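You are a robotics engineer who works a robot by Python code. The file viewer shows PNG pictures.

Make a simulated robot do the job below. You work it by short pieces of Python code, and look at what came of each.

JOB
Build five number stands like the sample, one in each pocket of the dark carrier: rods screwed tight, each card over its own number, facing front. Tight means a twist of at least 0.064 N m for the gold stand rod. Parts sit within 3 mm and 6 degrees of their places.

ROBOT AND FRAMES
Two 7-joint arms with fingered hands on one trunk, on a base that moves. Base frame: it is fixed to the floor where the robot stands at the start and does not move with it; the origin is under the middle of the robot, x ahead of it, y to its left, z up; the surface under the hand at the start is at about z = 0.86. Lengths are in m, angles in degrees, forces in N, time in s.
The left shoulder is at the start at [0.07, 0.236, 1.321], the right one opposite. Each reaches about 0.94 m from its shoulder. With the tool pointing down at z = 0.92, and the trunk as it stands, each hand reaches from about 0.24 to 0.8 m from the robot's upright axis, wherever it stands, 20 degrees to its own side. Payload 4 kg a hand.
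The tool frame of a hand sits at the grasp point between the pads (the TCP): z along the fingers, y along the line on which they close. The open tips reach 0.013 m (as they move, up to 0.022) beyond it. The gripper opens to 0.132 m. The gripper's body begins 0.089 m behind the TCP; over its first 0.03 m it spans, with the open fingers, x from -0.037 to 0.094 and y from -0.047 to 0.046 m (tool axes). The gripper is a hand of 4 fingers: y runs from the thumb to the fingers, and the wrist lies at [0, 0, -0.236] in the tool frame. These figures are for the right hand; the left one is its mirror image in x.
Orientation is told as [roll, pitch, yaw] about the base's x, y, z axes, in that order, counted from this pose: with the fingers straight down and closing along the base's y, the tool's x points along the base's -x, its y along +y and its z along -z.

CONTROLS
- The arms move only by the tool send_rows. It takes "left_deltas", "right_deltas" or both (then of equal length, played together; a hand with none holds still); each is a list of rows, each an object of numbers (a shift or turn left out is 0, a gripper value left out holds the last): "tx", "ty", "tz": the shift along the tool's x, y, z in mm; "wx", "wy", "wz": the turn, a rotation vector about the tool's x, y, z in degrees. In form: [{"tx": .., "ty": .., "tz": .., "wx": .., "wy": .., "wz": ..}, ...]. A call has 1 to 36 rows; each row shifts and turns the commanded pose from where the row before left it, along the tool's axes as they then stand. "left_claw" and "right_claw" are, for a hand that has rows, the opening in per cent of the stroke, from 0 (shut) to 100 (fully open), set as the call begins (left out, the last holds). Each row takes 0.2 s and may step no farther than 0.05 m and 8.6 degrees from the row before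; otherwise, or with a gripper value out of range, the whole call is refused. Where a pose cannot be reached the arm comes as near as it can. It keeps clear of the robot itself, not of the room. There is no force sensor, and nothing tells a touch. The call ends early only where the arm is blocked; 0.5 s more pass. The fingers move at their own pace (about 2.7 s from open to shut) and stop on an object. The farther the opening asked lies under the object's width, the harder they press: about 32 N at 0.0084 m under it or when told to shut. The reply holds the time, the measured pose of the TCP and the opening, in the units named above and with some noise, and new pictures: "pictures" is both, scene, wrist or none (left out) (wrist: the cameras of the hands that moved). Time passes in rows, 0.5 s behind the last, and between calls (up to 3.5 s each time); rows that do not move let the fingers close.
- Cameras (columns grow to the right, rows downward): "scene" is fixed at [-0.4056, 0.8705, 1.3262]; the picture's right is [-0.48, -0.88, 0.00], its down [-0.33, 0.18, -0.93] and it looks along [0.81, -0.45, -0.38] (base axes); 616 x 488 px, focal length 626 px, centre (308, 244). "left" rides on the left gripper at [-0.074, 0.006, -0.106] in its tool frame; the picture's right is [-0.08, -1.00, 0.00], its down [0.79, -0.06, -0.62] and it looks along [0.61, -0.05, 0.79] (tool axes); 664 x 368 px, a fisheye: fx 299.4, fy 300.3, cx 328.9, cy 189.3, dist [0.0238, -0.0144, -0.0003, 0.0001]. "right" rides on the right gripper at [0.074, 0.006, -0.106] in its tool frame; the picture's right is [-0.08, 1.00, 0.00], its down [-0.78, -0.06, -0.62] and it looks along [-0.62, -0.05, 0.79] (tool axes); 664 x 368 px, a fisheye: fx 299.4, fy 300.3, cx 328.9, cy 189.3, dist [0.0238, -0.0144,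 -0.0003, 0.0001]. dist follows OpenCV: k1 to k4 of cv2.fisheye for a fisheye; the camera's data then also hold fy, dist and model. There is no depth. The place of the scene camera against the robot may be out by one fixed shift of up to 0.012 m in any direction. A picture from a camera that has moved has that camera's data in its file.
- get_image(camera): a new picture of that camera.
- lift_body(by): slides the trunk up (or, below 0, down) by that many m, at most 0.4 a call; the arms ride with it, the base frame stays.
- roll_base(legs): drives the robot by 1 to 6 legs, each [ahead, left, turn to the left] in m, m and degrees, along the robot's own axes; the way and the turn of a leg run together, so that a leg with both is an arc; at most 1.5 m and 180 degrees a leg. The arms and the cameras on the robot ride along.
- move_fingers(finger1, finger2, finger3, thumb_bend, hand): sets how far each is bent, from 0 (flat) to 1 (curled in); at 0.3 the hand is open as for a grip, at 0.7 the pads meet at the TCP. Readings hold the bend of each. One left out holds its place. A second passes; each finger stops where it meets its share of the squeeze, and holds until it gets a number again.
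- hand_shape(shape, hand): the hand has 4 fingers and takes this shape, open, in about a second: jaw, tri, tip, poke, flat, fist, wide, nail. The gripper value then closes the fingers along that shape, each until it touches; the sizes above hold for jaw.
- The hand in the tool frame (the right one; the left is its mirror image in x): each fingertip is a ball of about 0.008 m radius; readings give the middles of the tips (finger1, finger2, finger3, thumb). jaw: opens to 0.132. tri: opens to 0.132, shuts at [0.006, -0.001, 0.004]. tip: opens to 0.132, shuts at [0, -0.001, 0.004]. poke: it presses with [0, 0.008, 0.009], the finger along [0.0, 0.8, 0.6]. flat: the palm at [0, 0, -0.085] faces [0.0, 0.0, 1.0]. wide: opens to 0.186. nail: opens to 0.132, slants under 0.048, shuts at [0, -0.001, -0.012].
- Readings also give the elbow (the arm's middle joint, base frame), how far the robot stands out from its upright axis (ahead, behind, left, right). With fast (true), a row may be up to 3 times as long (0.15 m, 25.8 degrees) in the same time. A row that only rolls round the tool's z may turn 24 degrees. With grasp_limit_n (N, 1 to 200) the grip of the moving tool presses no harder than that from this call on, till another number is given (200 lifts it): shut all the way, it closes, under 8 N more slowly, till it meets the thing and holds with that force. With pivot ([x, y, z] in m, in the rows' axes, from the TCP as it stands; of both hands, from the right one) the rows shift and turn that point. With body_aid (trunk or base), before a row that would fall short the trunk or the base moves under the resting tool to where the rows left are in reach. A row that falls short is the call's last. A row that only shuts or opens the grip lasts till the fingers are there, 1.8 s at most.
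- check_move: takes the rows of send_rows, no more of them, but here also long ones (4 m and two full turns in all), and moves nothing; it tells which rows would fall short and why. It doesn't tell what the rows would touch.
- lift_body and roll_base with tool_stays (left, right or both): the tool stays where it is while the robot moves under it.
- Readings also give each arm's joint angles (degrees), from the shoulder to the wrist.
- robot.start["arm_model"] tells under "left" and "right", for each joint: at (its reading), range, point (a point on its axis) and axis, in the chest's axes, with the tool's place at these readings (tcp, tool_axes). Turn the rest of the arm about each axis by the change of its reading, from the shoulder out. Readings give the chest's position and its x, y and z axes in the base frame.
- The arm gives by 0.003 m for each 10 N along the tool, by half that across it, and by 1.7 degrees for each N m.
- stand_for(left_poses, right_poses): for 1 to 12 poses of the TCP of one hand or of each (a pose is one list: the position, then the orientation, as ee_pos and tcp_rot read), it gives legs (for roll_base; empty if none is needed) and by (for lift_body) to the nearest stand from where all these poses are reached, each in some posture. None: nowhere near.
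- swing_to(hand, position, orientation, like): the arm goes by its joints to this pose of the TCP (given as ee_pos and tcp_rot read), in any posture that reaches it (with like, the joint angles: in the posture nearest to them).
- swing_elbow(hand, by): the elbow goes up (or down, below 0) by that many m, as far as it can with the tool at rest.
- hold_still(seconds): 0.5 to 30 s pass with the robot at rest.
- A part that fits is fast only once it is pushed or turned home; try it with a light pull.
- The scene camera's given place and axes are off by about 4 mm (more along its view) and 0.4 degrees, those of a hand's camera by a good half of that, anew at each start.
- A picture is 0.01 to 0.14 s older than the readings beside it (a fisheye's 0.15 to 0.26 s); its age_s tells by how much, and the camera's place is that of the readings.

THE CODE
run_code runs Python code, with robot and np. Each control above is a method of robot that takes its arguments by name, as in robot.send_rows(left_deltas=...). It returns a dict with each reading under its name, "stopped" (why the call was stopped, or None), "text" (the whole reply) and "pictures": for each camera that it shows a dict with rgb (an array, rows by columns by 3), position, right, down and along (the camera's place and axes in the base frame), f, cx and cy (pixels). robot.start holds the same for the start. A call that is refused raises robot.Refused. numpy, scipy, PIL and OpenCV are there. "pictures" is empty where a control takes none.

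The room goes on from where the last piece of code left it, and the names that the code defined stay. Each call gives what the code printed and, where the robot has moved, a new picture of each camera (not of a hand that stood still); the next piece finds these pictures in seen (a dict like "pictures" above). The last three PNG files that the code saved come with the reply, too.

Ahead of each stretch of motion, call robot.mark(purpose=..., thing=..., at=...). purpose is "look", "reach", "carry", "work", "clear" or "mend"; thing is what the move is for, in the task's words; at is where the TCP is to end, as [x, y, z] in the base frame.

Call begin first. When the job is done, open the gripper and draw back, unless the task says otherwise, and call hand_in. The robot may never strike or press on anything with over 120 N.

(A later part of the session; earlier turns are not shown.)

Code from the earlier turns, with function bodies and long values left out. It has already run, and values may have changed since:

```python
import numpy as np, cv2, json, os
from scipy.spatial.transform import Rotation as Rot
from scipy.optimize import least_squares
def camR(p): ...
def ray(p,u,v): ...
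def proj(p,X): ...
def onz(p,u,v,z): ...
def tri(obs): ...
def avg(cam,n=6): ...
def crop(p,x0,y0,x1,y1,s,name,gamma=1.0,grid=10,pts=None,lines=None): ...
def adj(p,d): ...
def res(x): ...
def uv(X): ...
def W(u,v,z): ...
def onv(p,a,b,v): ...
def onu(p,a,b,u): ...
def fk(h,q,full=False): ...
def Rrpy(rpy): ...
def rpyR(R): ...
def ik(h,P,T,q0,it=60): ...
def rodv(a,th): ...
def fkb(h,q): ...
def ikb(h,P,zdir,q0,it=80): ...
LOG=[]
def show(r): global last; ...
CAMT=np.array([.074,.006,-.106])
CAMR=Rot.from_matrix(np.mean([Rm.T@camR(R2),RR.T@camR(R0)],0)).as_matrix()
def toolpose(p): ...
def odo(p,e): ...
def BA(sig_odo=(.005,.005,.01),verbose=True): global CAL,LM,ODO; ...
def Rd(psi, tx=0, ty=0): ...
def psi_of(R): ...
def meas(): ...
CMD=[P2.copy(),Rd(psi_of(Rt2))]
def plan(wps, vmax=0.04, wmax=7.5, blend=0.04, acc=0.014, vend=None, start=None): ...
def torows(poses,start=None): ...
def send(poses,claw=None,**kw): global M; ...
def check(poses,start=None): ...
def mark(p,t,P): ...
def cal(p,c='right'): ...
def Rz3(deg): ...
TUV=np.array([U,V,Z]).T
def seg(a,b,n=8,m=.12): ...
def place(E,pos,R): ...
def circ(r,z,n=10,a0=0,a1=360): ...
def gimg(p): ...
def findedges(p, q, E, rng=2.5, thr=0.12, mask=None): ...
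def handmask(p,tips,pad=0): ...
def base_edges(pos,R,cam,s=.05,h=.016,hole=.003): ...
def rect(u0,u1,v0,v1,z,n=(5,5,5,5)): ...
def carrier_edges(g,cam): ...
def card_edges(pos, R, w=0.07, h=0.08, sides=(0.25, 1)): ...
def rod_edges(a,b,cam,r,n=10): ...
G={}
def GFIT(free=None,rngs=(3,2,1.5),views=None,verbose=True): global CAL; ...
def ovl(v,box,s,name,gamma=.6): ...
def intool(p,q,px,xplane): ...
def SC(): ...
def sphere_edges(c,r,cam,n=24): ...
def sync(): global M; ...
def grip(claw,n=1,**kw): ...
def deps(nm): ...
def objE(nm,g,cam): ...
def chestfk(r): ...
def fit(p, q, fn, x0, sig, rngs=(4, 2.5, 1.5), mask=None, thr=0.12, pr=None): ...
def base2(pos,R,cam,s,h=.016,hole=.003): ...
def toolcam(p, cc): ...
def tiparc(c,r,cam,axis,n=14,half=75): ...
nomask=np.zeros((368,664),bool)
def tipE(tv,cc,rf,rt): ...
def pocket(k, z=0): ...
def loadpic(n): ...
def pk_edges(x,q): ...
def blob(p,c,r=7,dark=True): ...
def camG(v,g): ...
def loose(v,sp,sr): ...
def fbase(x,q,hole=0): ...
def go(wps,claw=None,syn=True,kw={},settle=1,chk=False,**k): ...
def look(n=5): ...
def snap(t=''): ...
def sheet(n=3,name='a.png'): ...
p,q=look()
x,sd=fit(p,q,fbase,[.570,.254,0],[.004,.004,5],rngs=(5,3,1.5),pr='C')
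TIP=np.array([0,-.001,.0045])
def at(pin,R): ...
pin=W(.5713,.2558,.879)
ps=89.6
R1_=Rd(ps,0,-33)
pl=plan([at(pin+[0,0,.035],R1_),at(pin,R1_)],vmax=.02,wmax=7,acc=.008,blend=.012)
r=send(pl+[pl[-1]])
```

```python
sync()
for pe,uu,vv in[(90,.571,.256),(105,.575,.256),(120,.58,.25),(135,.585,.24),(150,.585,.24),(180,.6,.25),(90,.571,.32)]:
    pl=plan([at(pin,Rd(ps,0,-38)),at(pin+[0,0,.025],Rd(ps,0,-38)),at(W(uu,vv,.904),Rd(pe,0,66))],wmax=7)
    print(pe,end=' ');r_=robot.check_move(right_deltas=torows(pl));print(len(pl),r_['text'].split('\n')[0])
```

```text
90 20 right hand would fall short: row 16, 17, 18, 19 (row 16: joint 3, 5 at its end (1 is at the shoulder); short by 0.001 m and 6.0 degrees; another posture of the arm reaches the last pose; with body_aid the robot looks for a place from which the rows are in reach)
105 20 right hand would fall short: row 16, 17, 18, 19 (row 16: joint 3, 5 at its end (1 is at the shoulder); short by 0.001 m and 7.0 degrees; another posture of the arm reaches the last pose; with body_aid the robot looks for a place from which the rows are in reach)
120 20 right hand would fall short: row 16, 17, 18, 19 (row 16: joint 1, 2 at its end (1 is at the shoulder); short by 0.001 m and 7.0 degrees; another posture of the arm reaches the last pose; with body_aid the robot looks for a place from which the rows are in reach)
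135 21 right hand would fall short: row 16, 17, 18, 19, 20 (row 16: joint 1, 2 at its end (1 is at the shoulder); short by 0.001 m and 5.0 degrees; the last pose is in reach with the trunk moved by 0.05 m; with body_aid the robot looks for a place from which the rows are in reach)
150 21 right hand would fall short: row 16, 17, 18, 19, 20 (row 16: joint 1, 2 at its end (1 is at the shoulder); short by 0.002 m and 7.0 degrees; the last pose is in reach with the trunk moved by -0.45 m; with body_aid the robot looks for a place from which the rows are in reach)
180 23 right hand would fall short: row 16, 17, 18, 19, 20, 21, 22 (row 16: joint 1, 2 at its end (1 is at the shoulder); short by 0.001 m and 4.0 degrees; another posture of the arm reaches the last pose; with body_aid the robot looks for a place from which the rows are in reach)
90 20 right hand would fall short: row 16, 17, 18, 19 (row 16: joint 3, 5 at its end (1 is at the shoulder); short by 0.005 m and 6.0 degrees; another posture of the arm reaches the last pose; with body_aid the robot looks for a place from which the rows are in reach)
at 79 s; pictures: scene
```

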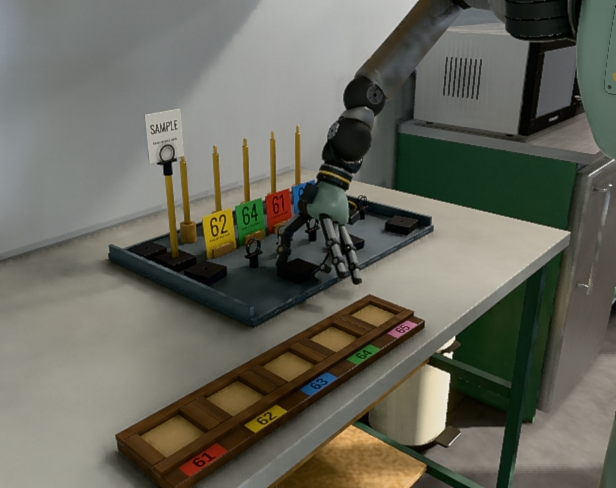

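```python
R1_=Rd(ps,0,-38);pin=W(.5713,.2558,.8785)
r=go([at(pin,R1_)],vmax=.01,wmax=3,acc=.006)
r=grip(30,grasp_limit_n=10);print(r['right_fingertips'])
ims=[];snap('closed')
r=go([(CMD[0]+[0,0,.010],CMD[1])],syn=False,vmax=.004,acc=.003);print(r['right_fingertips']);snap('lifted')
sheet(2)
sync()
for e in(40,44,48):
    pl=plan([at(W(.5713,.2558,.900),Rd(ps,0,0)),at(W(.5713,.2558,.898),Rd(ps,0,e))],wmax=5,acc=.008)
    print(e,len(pl),robot.check_move(right_deltas=torows(pl))['text'].split('\n')[0])
```

```text
t 80.1 stop None uvz [0.5718 0.2524 0.883 ] rpy [ -0.2 -38.5  89.6] gap 0.063 q [79.6, 121.8, -129.4, 120.5, -9.8, 1.8, -31.0] chest 1.3213
  meas [0.5725 0.253  0.8823] psi 89.52 meas-cmd mm [ 2.2 -0.1  0.3] deg(tool) [ 0.18 -0.64 -0.03]
t 81.5 stop None uvz [0.5721 0.2529 0.883 ] rpy [ -0.4 -38.7  89.8] gap 0.0521 q [79.7, 121.8, -129.4, 120.6, -9.7, 1.7, -31.1] chest 1.3212
  meas [0.5727 0.2533 0.8824] psi 89.5 meas-cmd mm [2.4 0.3 0.3] deg(tool) [ 0.28 -0.66 -0.09]
[[0.0227, 0.1015, -0.0129], [-0.0001, 0.0345, 0.0053], [-0.0235, 0.1017, -0.0121], [0.0, -0.0342, 0.0021]]
t 82.8 stop None uvz [0.5725 0.253  0.8906] rpy [ -0.1 -38.4  89.6] gap 0.0463 q [78.6, 122.7, -127.1, 121.7, -11.1, 1.7, -30.4] chest 1.3206
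  meas [0.5735 0.2526 0.8917] psi 89.57 meas-cmd mm [ 3.2 -0.4 -0.3] deg(tool) [ 0.04 -0.41  0.01]
[[0.0227, 0.0783, 0.0033], [0.0002, 0.0319, 0.0044], [-0.0229, 0.0804, 0.0033], [0.0005, -0.0325, 0.0041]]
40 21 every row is in reach
44 22 every row is in reach
48 23 every row is in reach
at 83 s; pictures: scene, right, a.png
```

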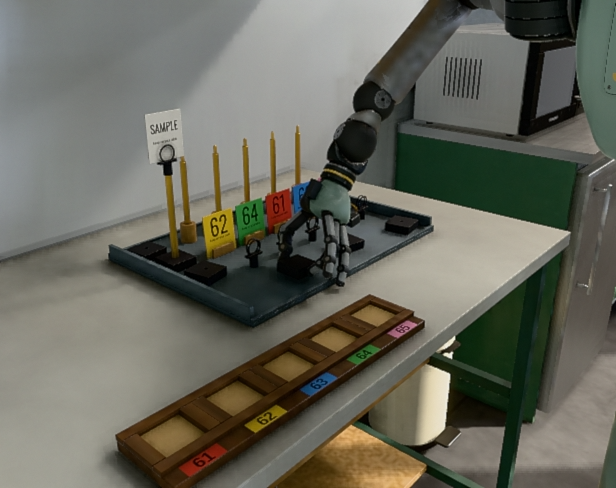

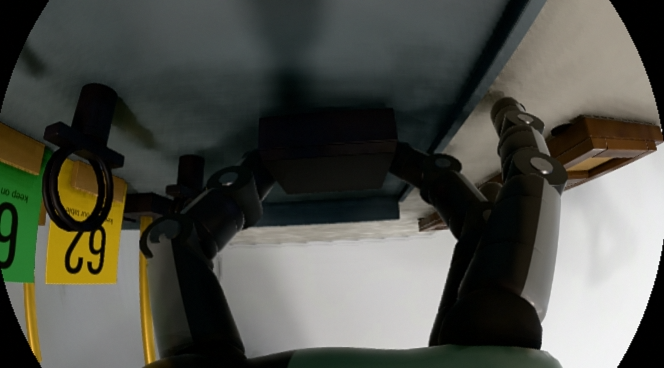

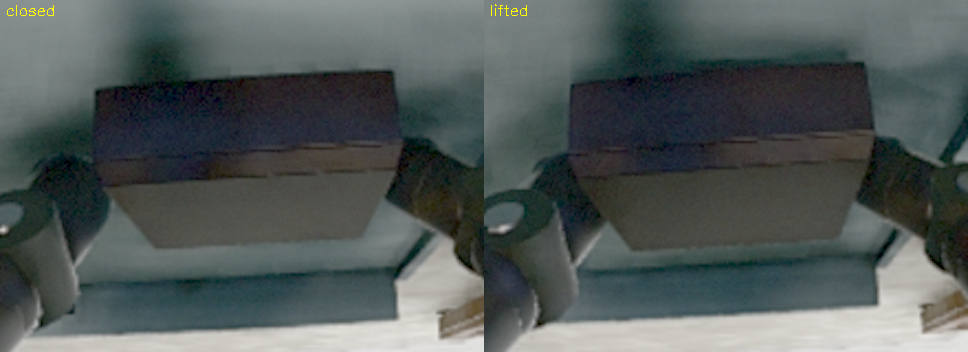

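```python
p,q=look(8);Pt,Rt=toolpose(p)
def flipE(x,q):
    u,v,z,rx,ry,rz,h1,s2=x;a=.0255;b=s2/2;R=TUV@Rot.from_euler('xyz',[rx,ry,rz],degrees=True).as_matrix()
    z0,z1,z2=-.008,h1-.008,.008
    E=[seg((-a,-a,z0),(a,-a,z0),10),seg((-a,-a,z1),(a,-a,z1),10),seg((-b,-b,z2),(b,-b,z2),10),seg((-b,b,z2),(b,b,z2),8)]
    for s in(-1,1): E+=[seg((s*a,-a,z0),(s*a,-a,z1),4,.2),seg((s*b,0,z2),(s*b,b,z2),4,.2)]
    return place(np.vstack(E),W(u,v,z),R)
x,sd=fit(p,q,flipE,[.572,.2555,.885,3,0,0,.012,.048],[.004,.004,.004,6,4,3,.002,.002],rngs=(5,3,2,1.5),mask=nomask,thr=.06,pr='held')
print('pinch',uv(Pt+Rt@TIP))
crop(p,230,85,430,215,7,'a.png',.4,pts=proj(q,flipE(x,q)[:,:3]));crop(avg('scene',4),255,225,365,300,11,'b.png',.45);
```

```text
held [0.575  0.2433 0.8898 0.0669 0.0878 0.5124 0.0118 0.0484] sd [0.0001 0.0002 0.0001 0.1343 0.1672 0.1967 0.0001 0.0002] [(48, 0.17)]
pinch [0.5745 0.2554 0.8882]
at 83 s; pictures: a.png, b.png
```

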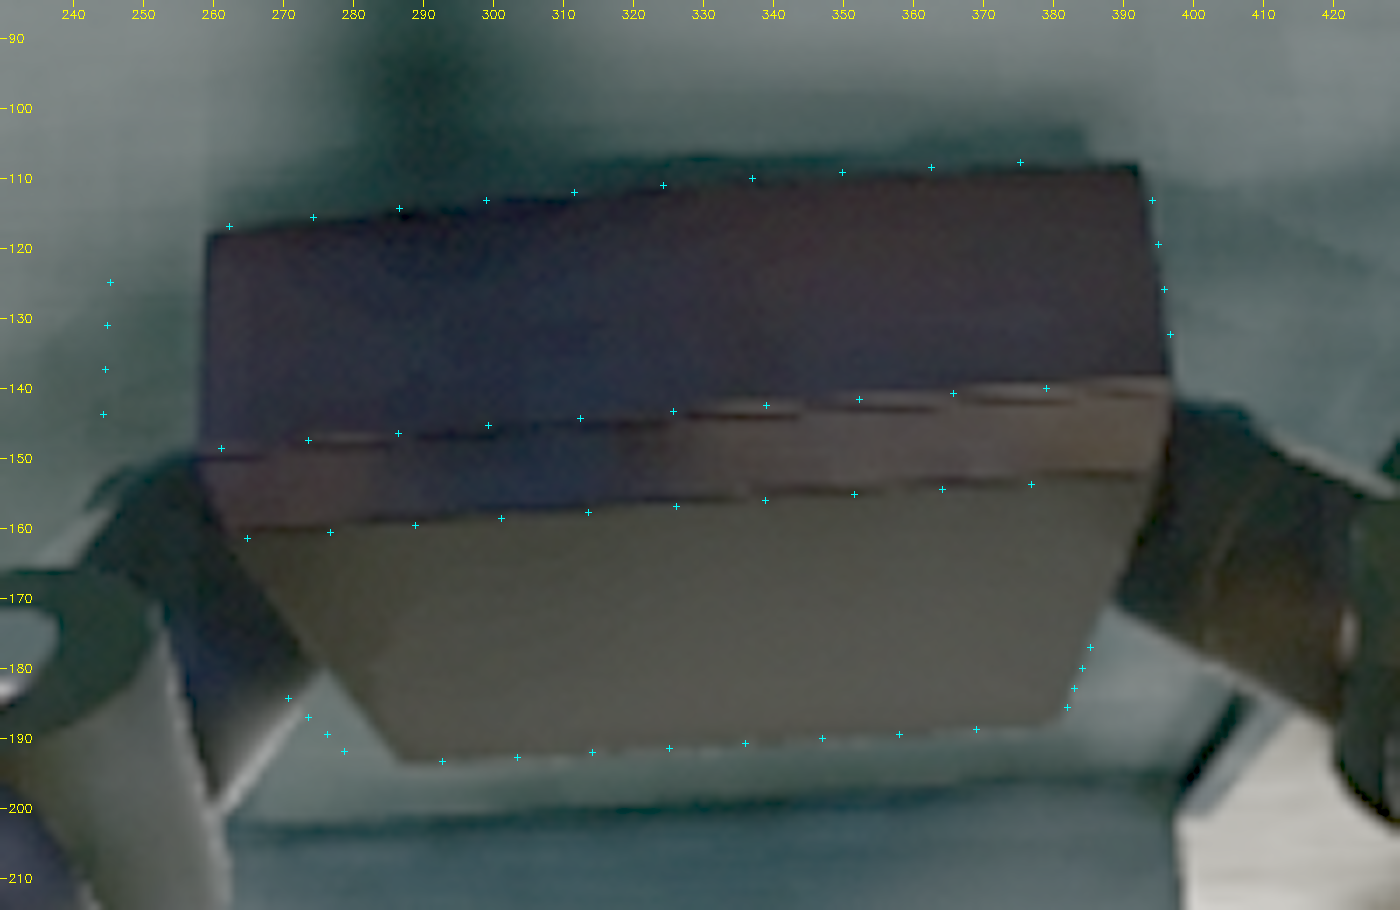

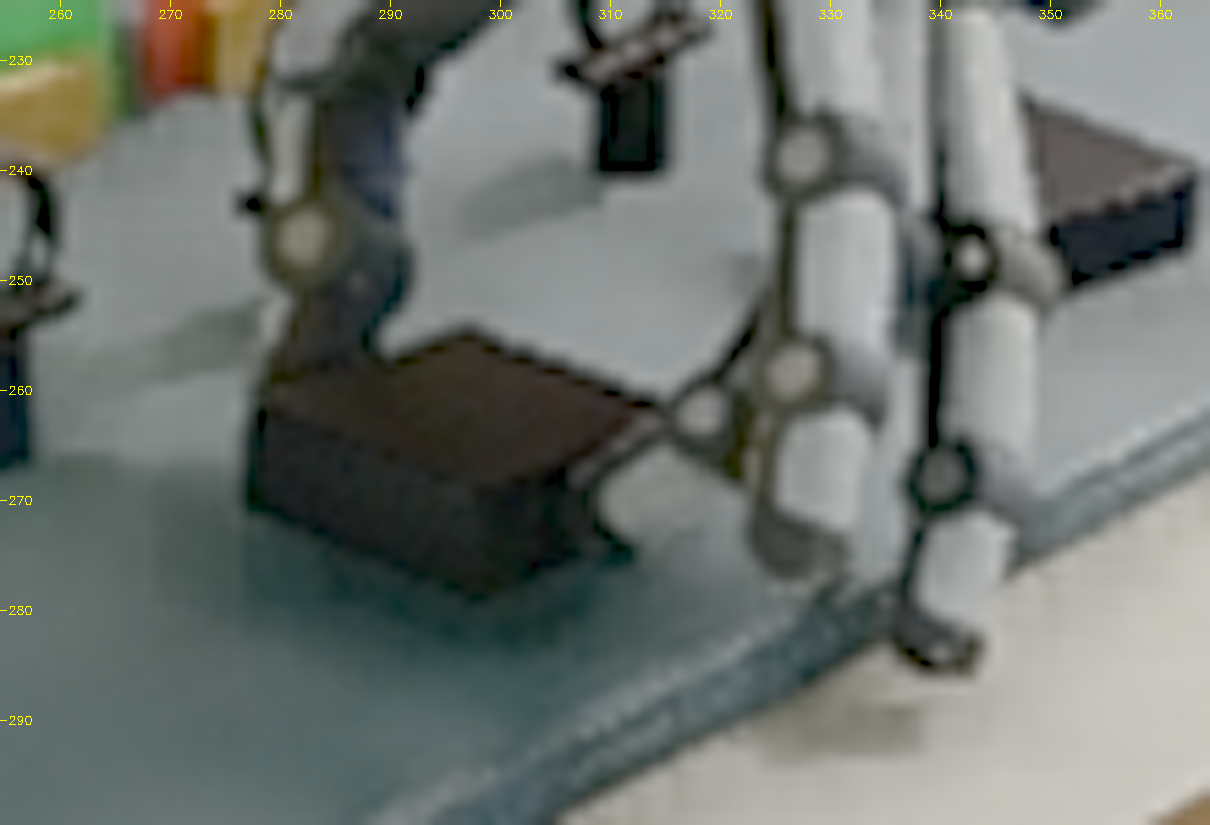

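```python
px=np.array([(259.3,117.7),(392.3,107.8),(258,149.5),(397,138.7),(263,160.5),(393,151.5),(286.5,193.5),(381,187.3)])
def cor(x):
    u,v,z,rx,ry,rz,h1,s2,h=x;a=.0255;b=s2/2;R=TUV@Rot.from_euler('xyz',[rx,ry,rz],degrees=True).as_matrix()
    z0,z1,z2=-h/2,h1-h/2,h/2
    return np.array([(a,-a,z0),(-a,-a,z0),(a,-a,z1),(-a,-a,z1),(b,-b,z2),(-b,-b,z2),(b,b,z2),(-b,b,z2)])@R.T+W(u,v,z)
sol=least_squares(lambda x:(proj(q,cor(x))-px).ravel(),[.574,.2555,.885,3,0,0,.012,.048,.016],x_scale=[.001]*3+[1]*3+[.001]*3)
print(sol.x,np.abs(sol.fun).max(),'pinch',uv(Pt+Rt@TIP))
```

```text
[ 0.5736  0.2536  0.8858  2.0786 -0.4546 -0.5301  0.0132  0.0479  0.0173] 0.967903115246088 pinch [0.5745 0.2554 0.8882]
at 83 s; pictures: none, as the robot has not moved
```

```python
sync()
for e in(56,53,50,48):
    pl=plan([at(W(.574,.2555,.897),Rd(ps,0,-20)),at(W(.574,.2555,.899),Rd(ps,0,e))],wmax=5,acc=.008,blend=.01)
    t=robot.check_move(right_deltas=torows(pl))['text'].split('\n')[0];print(e,len(pl),t)
    if t.startswith('every'): break
mark('mend','turn the base up on its edge',W(.574,.2555,.899))
r=send(pl+[pl[-1]]);print(r['right_fingertips'])
p,q=look(5);crop(p,200,40,480,300,4,'a.png',.45);crop(avg('scene',4),200,180,365,310,8,'b.png',.45);
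```

```text
56 24 right hand would fall short: row 20, 21 (row 20: joint 3, 5 at its end (1 is at the shoulder); short by 0.001 m and 4.0 degrees; another posture of the arm reaches the last pose; with body_aid the robot looks for a place from which the rows are in reach)
53 24 right hand would fall short: row 21 (row 21: joint 3, 5 at its end (1 is at the shoulder); short by 0.001 m and 3.0 degrees; another posture of the arm reaches the last pose; with body_aid the robot looks for a place from which the rows are in reach)
50 23 every row is in reach
t 88.0 stop None uvz [0.5688 0.2601 0.898 ] rpy [-0.1 44.6 89.5] gap 0.0462 q [98.9, 47.8, -146.9, 87.7, -83.5, 22.7, 12.8] chest 1.321
  meas [0.5691 0.2603 0.8963] psi 89.56 meas-cmd mm [-3.9  1.4 -5.6] deg(tool) [ 0.08 -5.41  0.15]
[[0.0227, 0.0783, 0.0033], [-0.0005, 0.0309, 0.0052], [-0.0228, 0.0785, 0.004], [0.0005, -0.0325, 0.0041]]
at 88 s; pictures: scene, right, a.png, b.png
```

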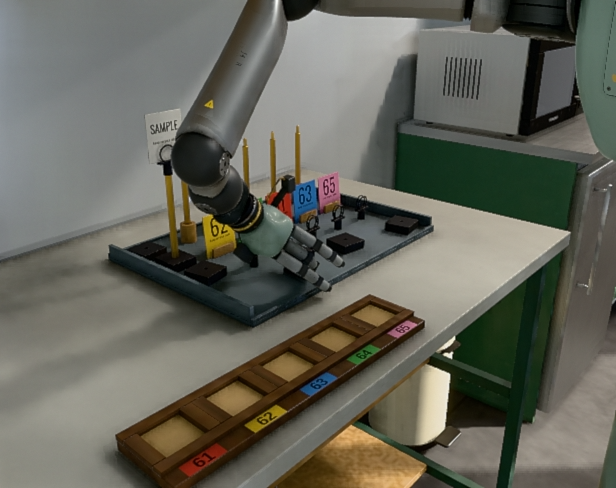

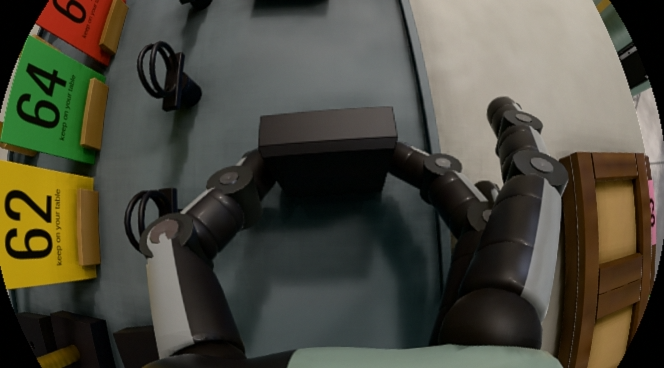

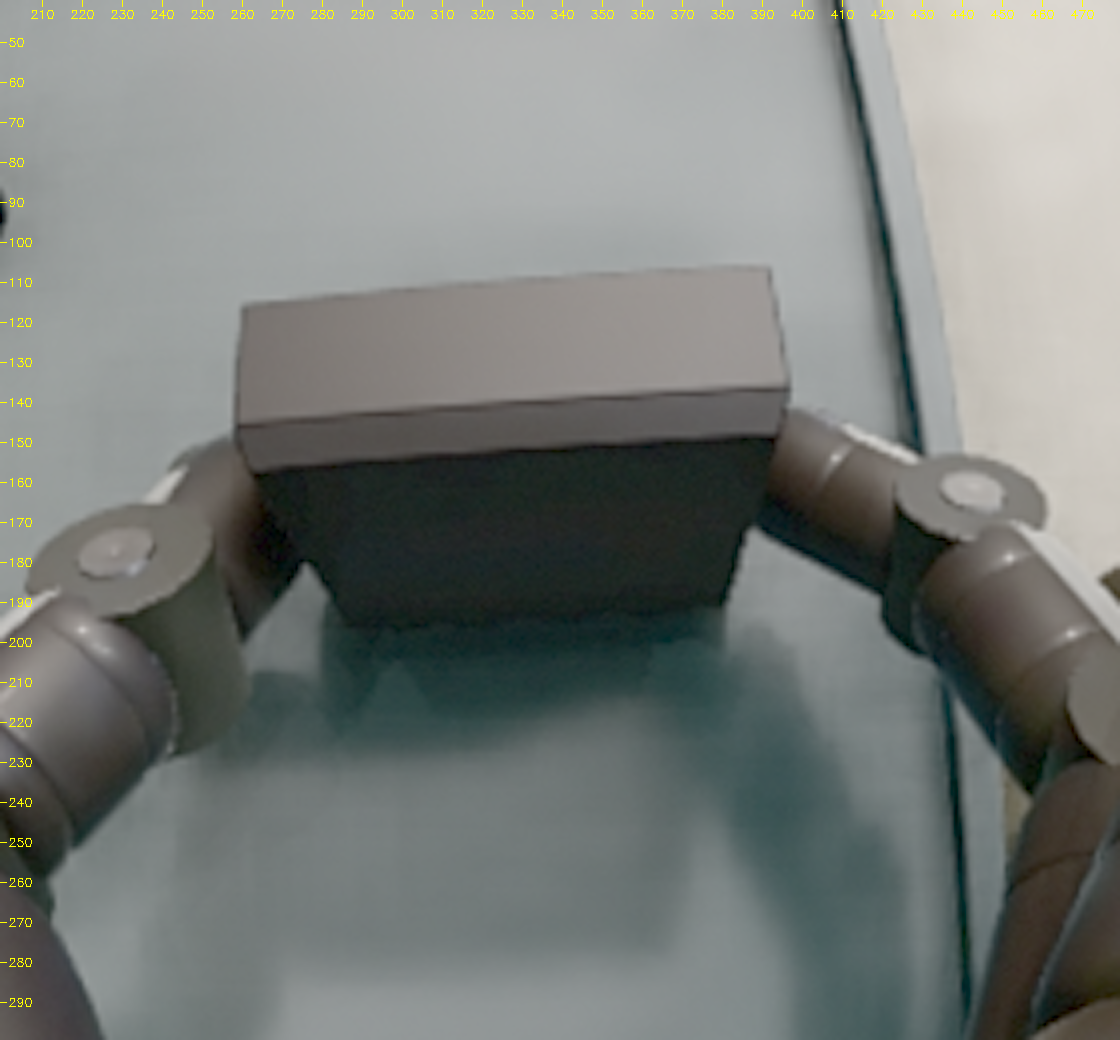

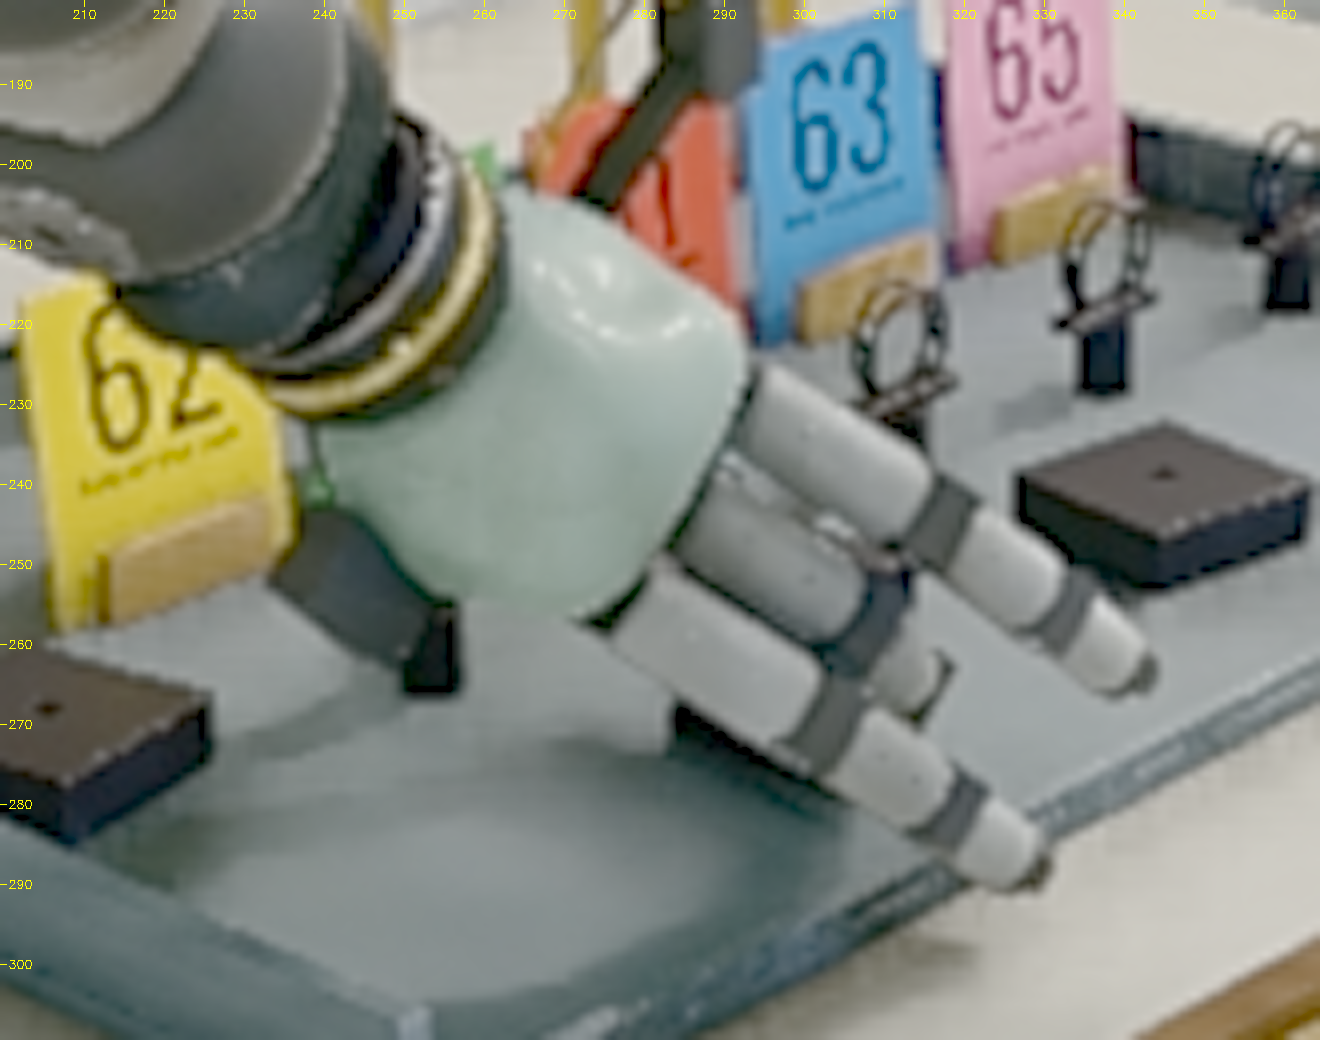

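```python
def cor2(x):
    return cor([*x,.0132,.0479,.0173])
px=np.array([(260.3,115.5),(391.8,106),(258.7,145.7),(397,136),(263.5,157),(393,148),(286,196),(380,190)])
sol=least_squares(lambda x:(proj(q,cor2(x))-px).ravel(),[.57,.2555,.895,-82,0,0],x_scale=[.001]*3+[1]*3)
Pt,Rt=toolpose(p);print(sol.x,np.abs(sol.fun).max(),'pinch',uv(Pt+Rt@TIP))
pn=uv(Pt+Rt@TIP)
mark('mend','roll the base over onto its underside',W(pn[0],pn[1]+.03,.882))
pl=plan([at(W(pn[0]+.001,pn[1]+.003,.8925),Rd(ps,0,40)),at(W(pn[0]+.001,pn[1]+.012,.8915),Rd(ps,0,37))],vmax=.004,wmax=3,acc=.003,blend=.003)
r=send(pl+[pl[-1]],grasp_limit_n=5);print(r['right_fingertips'])
p,q=look(4);crop(p,200,40,480,300,4,'a.png',.45);
```

```text
[  0.5693   0.2547   0.8941 -77.6822  -1.1216   0.0057] 0.6256521073454451 pinch [0.5701 0.2572 0.8931]
t 89.7 stop None uvz [0.5679 0.2729 0.8928] rpy [-0.  32.4 89.7] gap 0.0479 q [105.1, 57.7, -144.9, 97.2, -78.3, 13.8, 16.4] chest 1.32
  meas [0.5677 0.2725 0.8917] psi 89.52 meas-cmd mm [-2.5  0.7 -3.4] deg(tool) [ 0.03 -4.6   0.12]
[[0.0227, 0.0804, 0.0019], [-0.0005, 0.0309, 0.0052], [-0.0225, 0.0813, 0.002], [-0.0004, -0.034, 0.0039]]
at 90 s; pictures: scene, right, a.png
```

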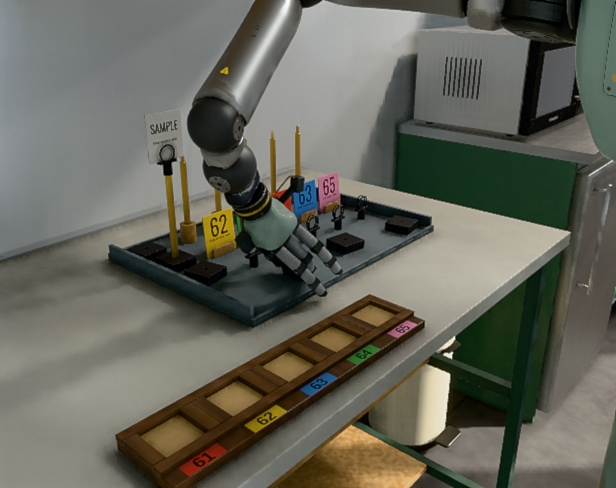

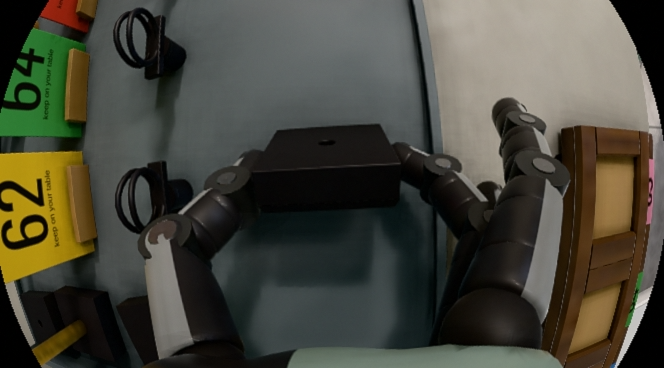

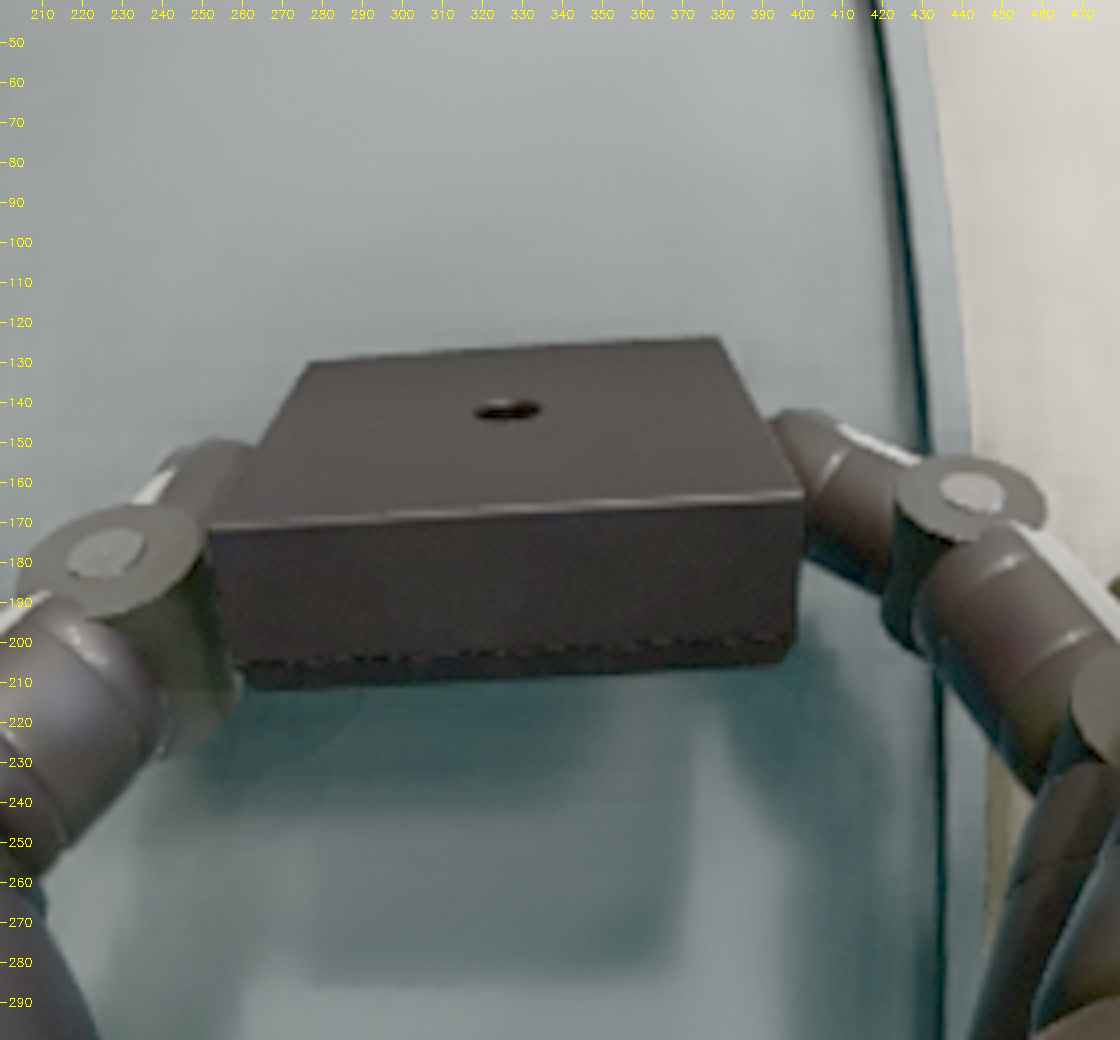

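```python
sync();pn=uv(CMD[0]+CMD[1]@TIP);print(pn)
pl=plan([at(W(pn[0]+.001,pn[1]+.006,.8845),Rd(ps,0,18)),at(W(pn[0]+.002,pn[1]+.010,.8795),Rd(ps,0,0))],vmax=.006,wmax=5,acc=.003,blend=.003)
r=send(pl)
r=grip(48)
r=go([(CMD[0]+[0,0,.045],Rd(ps))],vmax=.025,acc=.012,settle=2)
p,q=look(4)
def fbase(x,q,hole=.0035,z=.8858): return base_edges(W(x[0],x[1],z),TUV@Rz3(x[2]),q['position'],.0514,.0135,hole)
h=blob(p,(325,130),8);print(h)
crop(p,200,20,480,260,4,'a.png',.5);
```

```text
[0.5686 0.2701 0.8879]
t 91.9 stop None uvz [0.5704 0.2804 0.8853] rpy [ 0.  -0.1 89.8] gap 0.0475 q [109.0, 95.0, -132.0, 116.2, -69.6, -11.5, 3.9] chest 1.3231
  meas [0.5692 0.2798 0.8844] psi 89.74 meas-cmd mm [-0.4 -0.3  0.4] deg(tool) [-0.   -0.01 -0.14]
t 93.6 stop None uvz [0.5697 0.2791 0.8836] rpy [ 0.  -0.1 89.8] gap 0.0626 q [108.8, 94.8, -132.2, 116.2, -69.2, -11.6, 4.0] chest 1.3225
  meas [0.5698 0.2816 0.8833] psi 89.72 meas-cmd mm [ 0.1  1.5 -0.7] deg(tool) [-0.02 -0.03 -0.12]
t 95.2 stop None uvz [0.5687 0.2779 0.9278] rpy [ 0.1 -0.1 89.4] gap 0.0626 q [105.4, 97.6, -120.1, 119.6, -77.9, -9.1, 6.2] chest 1.3258
  meas [0.5707 0.2779 0.9282] psi 89.27 meas-cmd mm [ 1.1 -2.2 -0.8] deg(tool) [ 0.05 -0.11  0.33]
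[330.9866 133.0524]
at 95 s; pictures: scene, right, a.png
```

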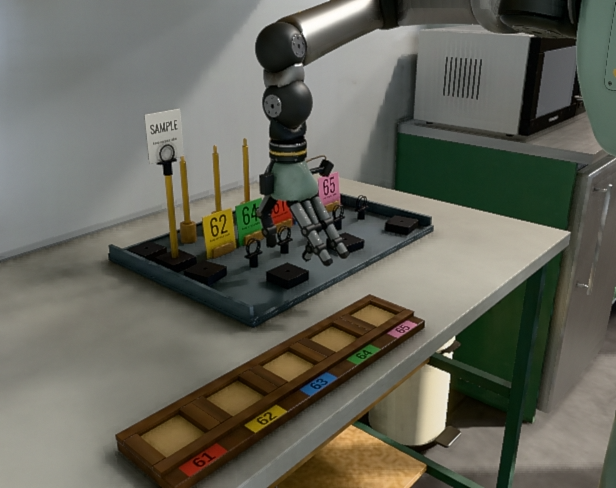

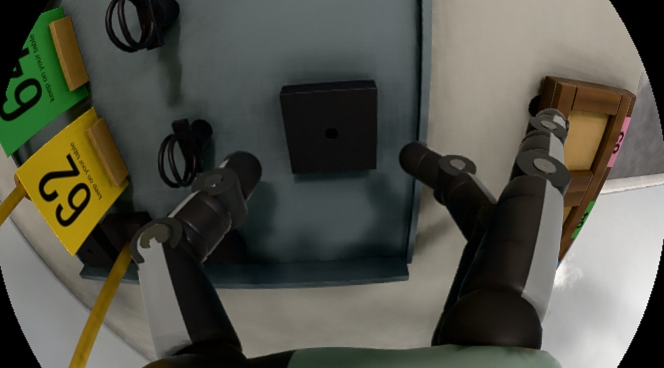

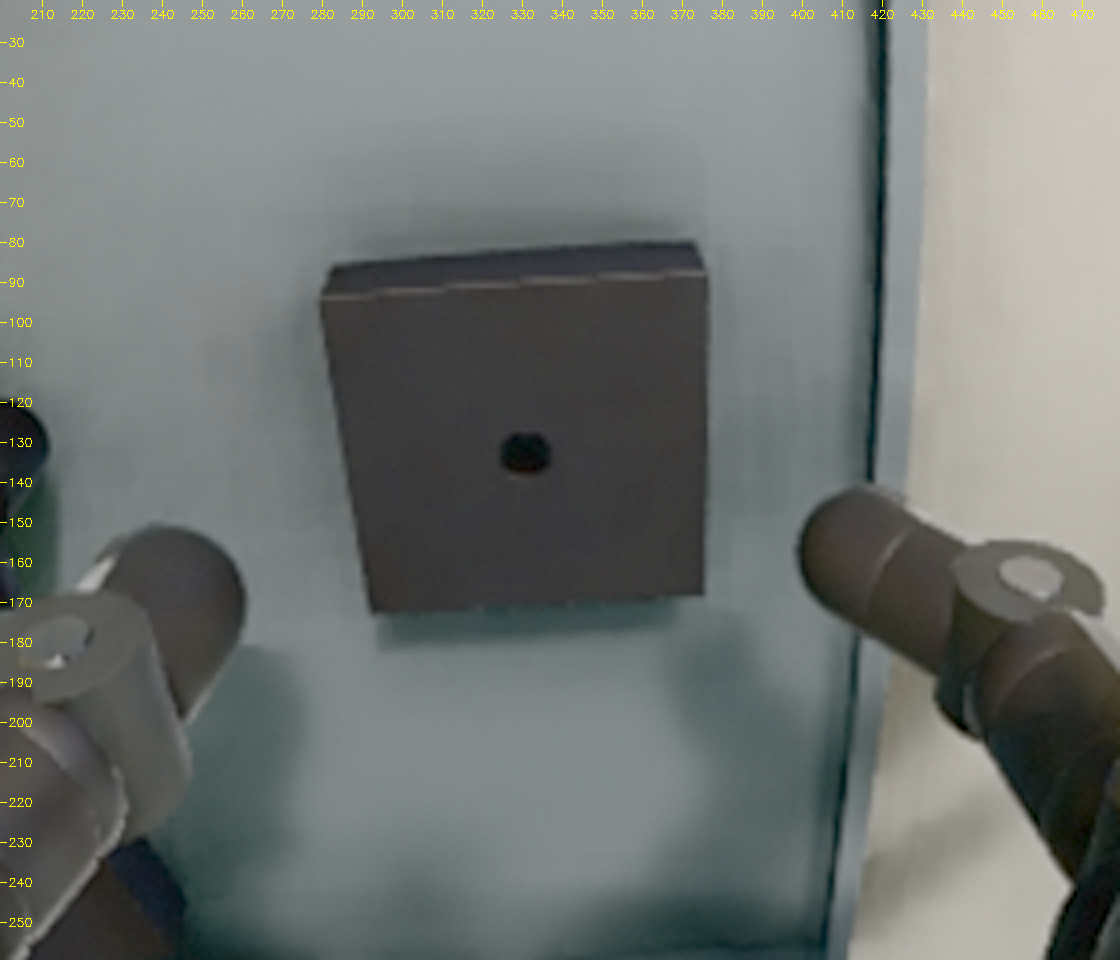

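```python
def sync(k=.4):
    # blend the dead-reckoned command with the two noisy pose readings
    Pm,Rm_=meas();Pr=np.array(last['right_ee_pos']);Rr=Rrpy(last['right_tcp_rot'])
    Pm=(Pm+Pr)/2;Rm_=Rot.from_matrix([Rm_,Rr]).mean().as_matrix()
    w=Rot.from_matrix(CMD[1].T@Rm_).as_rotvec();d=Pm-CMD[0]
    if np.linalg.norm(d)>.003 or np.linalg.norm(w)>np.radians(1): k=1
    if LOG[-1].get('synced') and k<1: return
    LOG[-1]['synced']=True
    CMD[0]=CMD[0]+k*d;CMD[1]=CMD[1]@Rot.from_rotvec(k*w).as_matrix()
def camat(p,P,R):
    q=dict(p);q['position']=P+R@CAMT;q['right'],q['down'],q['along']=(R@CAMR).T;return cal(q)
def look(n=5):
    # picture with the camera placed by the blended pose, so that fits are relative to the hand
    p=avg('right',n);handmask(p,last['right_fingertips']);sync();return p,camat(p,*CMD)
p,q=look(4)
x,sd=fit(p,q,fbase,[*uv(onz(q,331,133,.8858))[:2],0],[.004,.004,5],rngs=(4,2.5,1.5),pr='C');xC=x
mark('reach','stand base',W(x[0],x[1],.8855))
Rg=Rd(90+x[2],-.8)
r=go([(W(x[0]-.012,x[1],.948),Rg)],vmax=.02,acc=.012,settle=0)
r=show(robot.hand_shape(shape='jaw',hand='right'))
def still(n): return [(CMD[0].copy(),CMD[1].copy())]*n
r=grip(47)
Pg=W(x[0],x[1],.8850)+Rg@[0,.001,0]
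r=go([(Pg+[0,0,.025],Rg),(Pg,Rg)],vmax=.02,acc=.008,blend=.015)
r=grip(30,grasp_limit_n=12);print(r['right_fingertips'])
ims=[];snap('closed')
mark('carry','stand base to pocket 63',pocket(63,.895))
r=go([(CMD[0]+[0,0,.024],CMD[1])],syn=False,vmax=.007,acc=.004);print(r['right_fingertips']);snap('lifted');sheet(2)
```

```text
C [ 0.5698  0.2837 -0.7718] sd [0.0001 0.0001 0.3218] [(40, 0.34)]
t 96.4 stop None uvz [0.5582 0.2829 0.9479] rpy [ 0.6 -0.1 89.4] gap 0.0626 q [106.4, 97.5, -117.3, 122.2, -81.5, -7.0, 9.3] chest 1.3258
  meas [0.5575 0.283  0.9472] psi 89.3 meas-cmd mm [-0.2 -0.7 -0.8] deg(tool) [ 0.11 -0.1  -0.08]
t 97.3 stop None uvz [0.5583 0.2827 0.9477] rpy [ 0.6 -0.1 89.4] gap 0.1309 q [106.4, 97.5, -117.3, 122.2, -81.4, -7.0, 9.2] chest 1.3258
t 99.6 stop None uvz [0.5583 0.2828 0.9477] rpy [ 0.6 -0.1 89.4] gap 0.0631 q [106.4, 97.5, -117.3, 122.2, -81.5, -7.0, 9.2] chest 1.3258
  meas [0.5576 0.2828 0.9469] psi 89.3 meas-cmd mm [-0.2 -0.8 -1.1] deg(tool) [ 0.11 -0.07 -0.07]
t 101.2 stop None uvz [0.5681 0.2833 0.8861] rpy [ 0.6 -0.1 89.4] gap 0.0626 q [99.0, 93.5, -123.5, 115.3, -67.6, -10.0, 4.5] chest 1.3258
  meas [0.5689 0.2834 0.8855] psi 89.5 meas-cmd mm [ 0.1 -0.3  0.5] deg(tool) [ 0.04 -0.05 -0.27]
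t 102.3 stop None uvz [0.5684 0.2833 0.8862] rpy [ 0.8 -0.2 89.3] gap 0.0469 q [99.0, 93.5, -123.5, 115.3, -67.6, -10.0, 4.4] chest 1.3258
  meas [0.5693 0.2835 0.8856] psi 89.49 meas-cmd mm [ 0.5 -0.3  0.5] deg(tool) [ 0.02 -0.1  -0.26]
[[0.023, 0.0327, 0.0052], [0.0003, 0.0321, 0.0049], [-0.0231, 0.0318, 0.0055], [-0.0001, -0.033, 0.0044]]
t 103.8 stop None uvz [0.5694 0.2845 0.9089] rpy [ 0.8 -0.3 89.3] gap 0.0465 q [100.5, 95.1, -119.9, 117.4, -72.7, -9.0, 5.6] chest 1.3258
  meas [0.5697 0.2854 0.9087] psi 89.28 meas-cmd mm [ 0.9  1.6 -0.3] deg(tool) [ 0.08 -0.16 -0.05]
[[0.023, 0.0327, 0.0052], [0.0002, 0.0311, 0.0066], [-0.0231, 0.0318, 0.0055], [-0.0001, -0.033, 0.0044]]
at 104 s; pictures: scene, right, a.png
```

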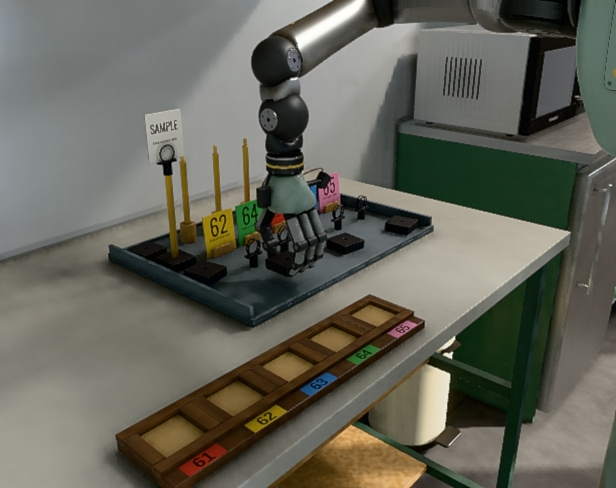

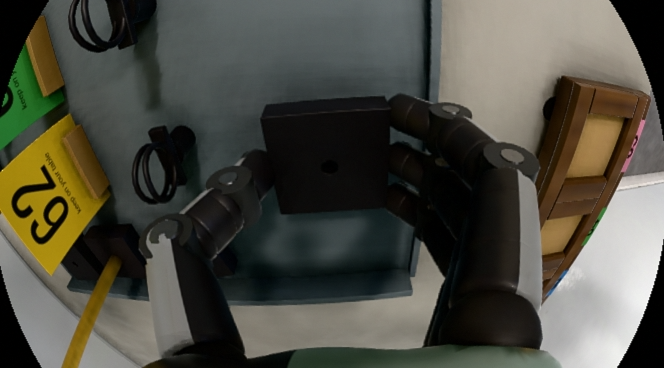

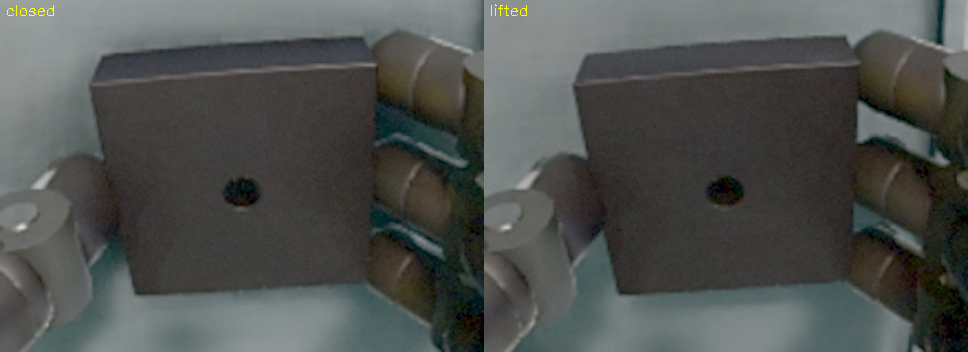

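```python
def heldbase(p):
    q=toolcam(p,CAL['right'])
    fn=lambda x,q:base_edges(np.array(x[:3]),Rot.from_euler('xyz',x[3:],degrees=True).as_matrix()@np.diag([1.,-1,-1]),q['position'],.0514,.0135,.0035)
    h=blob(p,(329,168),10);d=ray(q,*h);c=q['position']+d*(-q['position'][2])/d[2]
    mk=np.zeros((368,664),bool);mk[146:200,:275]=True
    x,sd=fit(p,q,fn,[*c,0,0,0],[.003,.003,.003,3,3,4],rngs=(5,3,1.5),mask=mk,pr='held')
    return x,proj(q,fn(x,q)[:,:3])
def basetarget(hb,P,yaw,lev=1.):
    # tool pose that puts the held base's top centre at P, level, turned by yaw
    Rb=Rot.from_euler('xyz',[hb[3]*lev,hb[4]*lev,hb[5]],degrees=True).as_matrix();R=Rd(yaw)@Rb.T
    return P-R@hb[:3],R
p,q=look(4);hb,pts=heldbase(p)
T=basetarget(hb,pocket(63,.909),89.2)
r=go([(W(.45,.36,.911),T[1]),T],vmax=.025,acc=.006,blend=.06,settle=2)
p,q=look(6);hb,pts=heldbase(p)
def basemask(p,pts,pad=9):
    m=p['mask'].astype(np.uint8);h=cv2.convexHull(pts.astype(np.int32));cv2.fillPoly(m,[h],1);cv2.polylines(m,[h],True,1,pad*2);return m>0
def carE(x,q):
    g=dict(G);g.update(cu=x[0],cv=x[1],cz=x[2],cyaw=x[3]/1000);R=TUV@Rz3(x[3]);pos=W(*x[:3]);c=R.T@(q['position']-pos);a=.027;d=.0058;E=[]
    for k in range(5):
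        v=(2-k)*.09
        if k not in EMPTY: 
            pass
        else:
            E+=[seg((a,v-a*.95,0 if c[0]<a else d),(a,v+a*.95,0 if c[0]<a else d),10,.05),seg((-a,v-a*.95,0 if c[0]>-a else d),(-a,v+a*.95,0 if c[0]>-a else d),10,.05)]
            E+=[seg((-a*.8,v+a,0 if c[1]<v+a else d),(a*.8,v+a,0 if c[1]<v+a else d),8),seg((-a*.8,v-a,0 if c[1]>v-a else d),(a*.8,v-a,0 if c[1]>v-a else d),8)]
        E+=[seg((-.0616,v-.025,0),(-.0616,v+.025,0),6)]+[seg((-.0616,v+s*.025,0),(-.0496,v+s*.025,0),4,.2) for s in(-1,1)]
    return place(np.vstack(E),pos,R)
EMPTY={0,1,2,3,4}
xc,sd=fit(p,q,carE,[G['cu'],G['cv'],G['cz'],-.8],[.002,.002,.001,.3],rngs=(4,2.5,1.5),mask=basemask(p,pts),pr='carrier')
crop(p,200,0,480,260,5,'a.png',.6,pts=np.vstack([pts,proj(q,carE(xc,q)[:,:3])]));
```

```text
held [ 0.0021 -0.0005 -0.0008  1.1223 -0.4945  0.1573] sd [0.0001 0.0001 0.0002 0.4777 0.3466 0.2069] [(35, 0.15)]
t 107.7 stop None uvz [0.3794 0.4834 0.9099] rpy [ 1.1  0.2 89.6] gap 0.0461 q [92.4, 49.3, -112.4, 111.2, -69.5, -5.0, 45.1] chest 1.3256
  meas [0.3792 0.484  0.9088] psi 89.31 meas-cmd mm [-1.9  0.7  0.5] deg(tool) [ 0.16 -0.13  0.05]
held [ 0.0022 -0.0007  0.0027  0.8247 -1.9026 -0.1674] sd [0.0001 0.0001 0.0002 0.5081 0.3788 0.2241] [(36, 0.14)]
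carrier [ 0.3833  0.4793  0.876  -1.0909] sd [0.0001 0.0001 0.0001 0.0458] [(112, 0.22)]
at 108 s; pictures: scene, right, a.png
```

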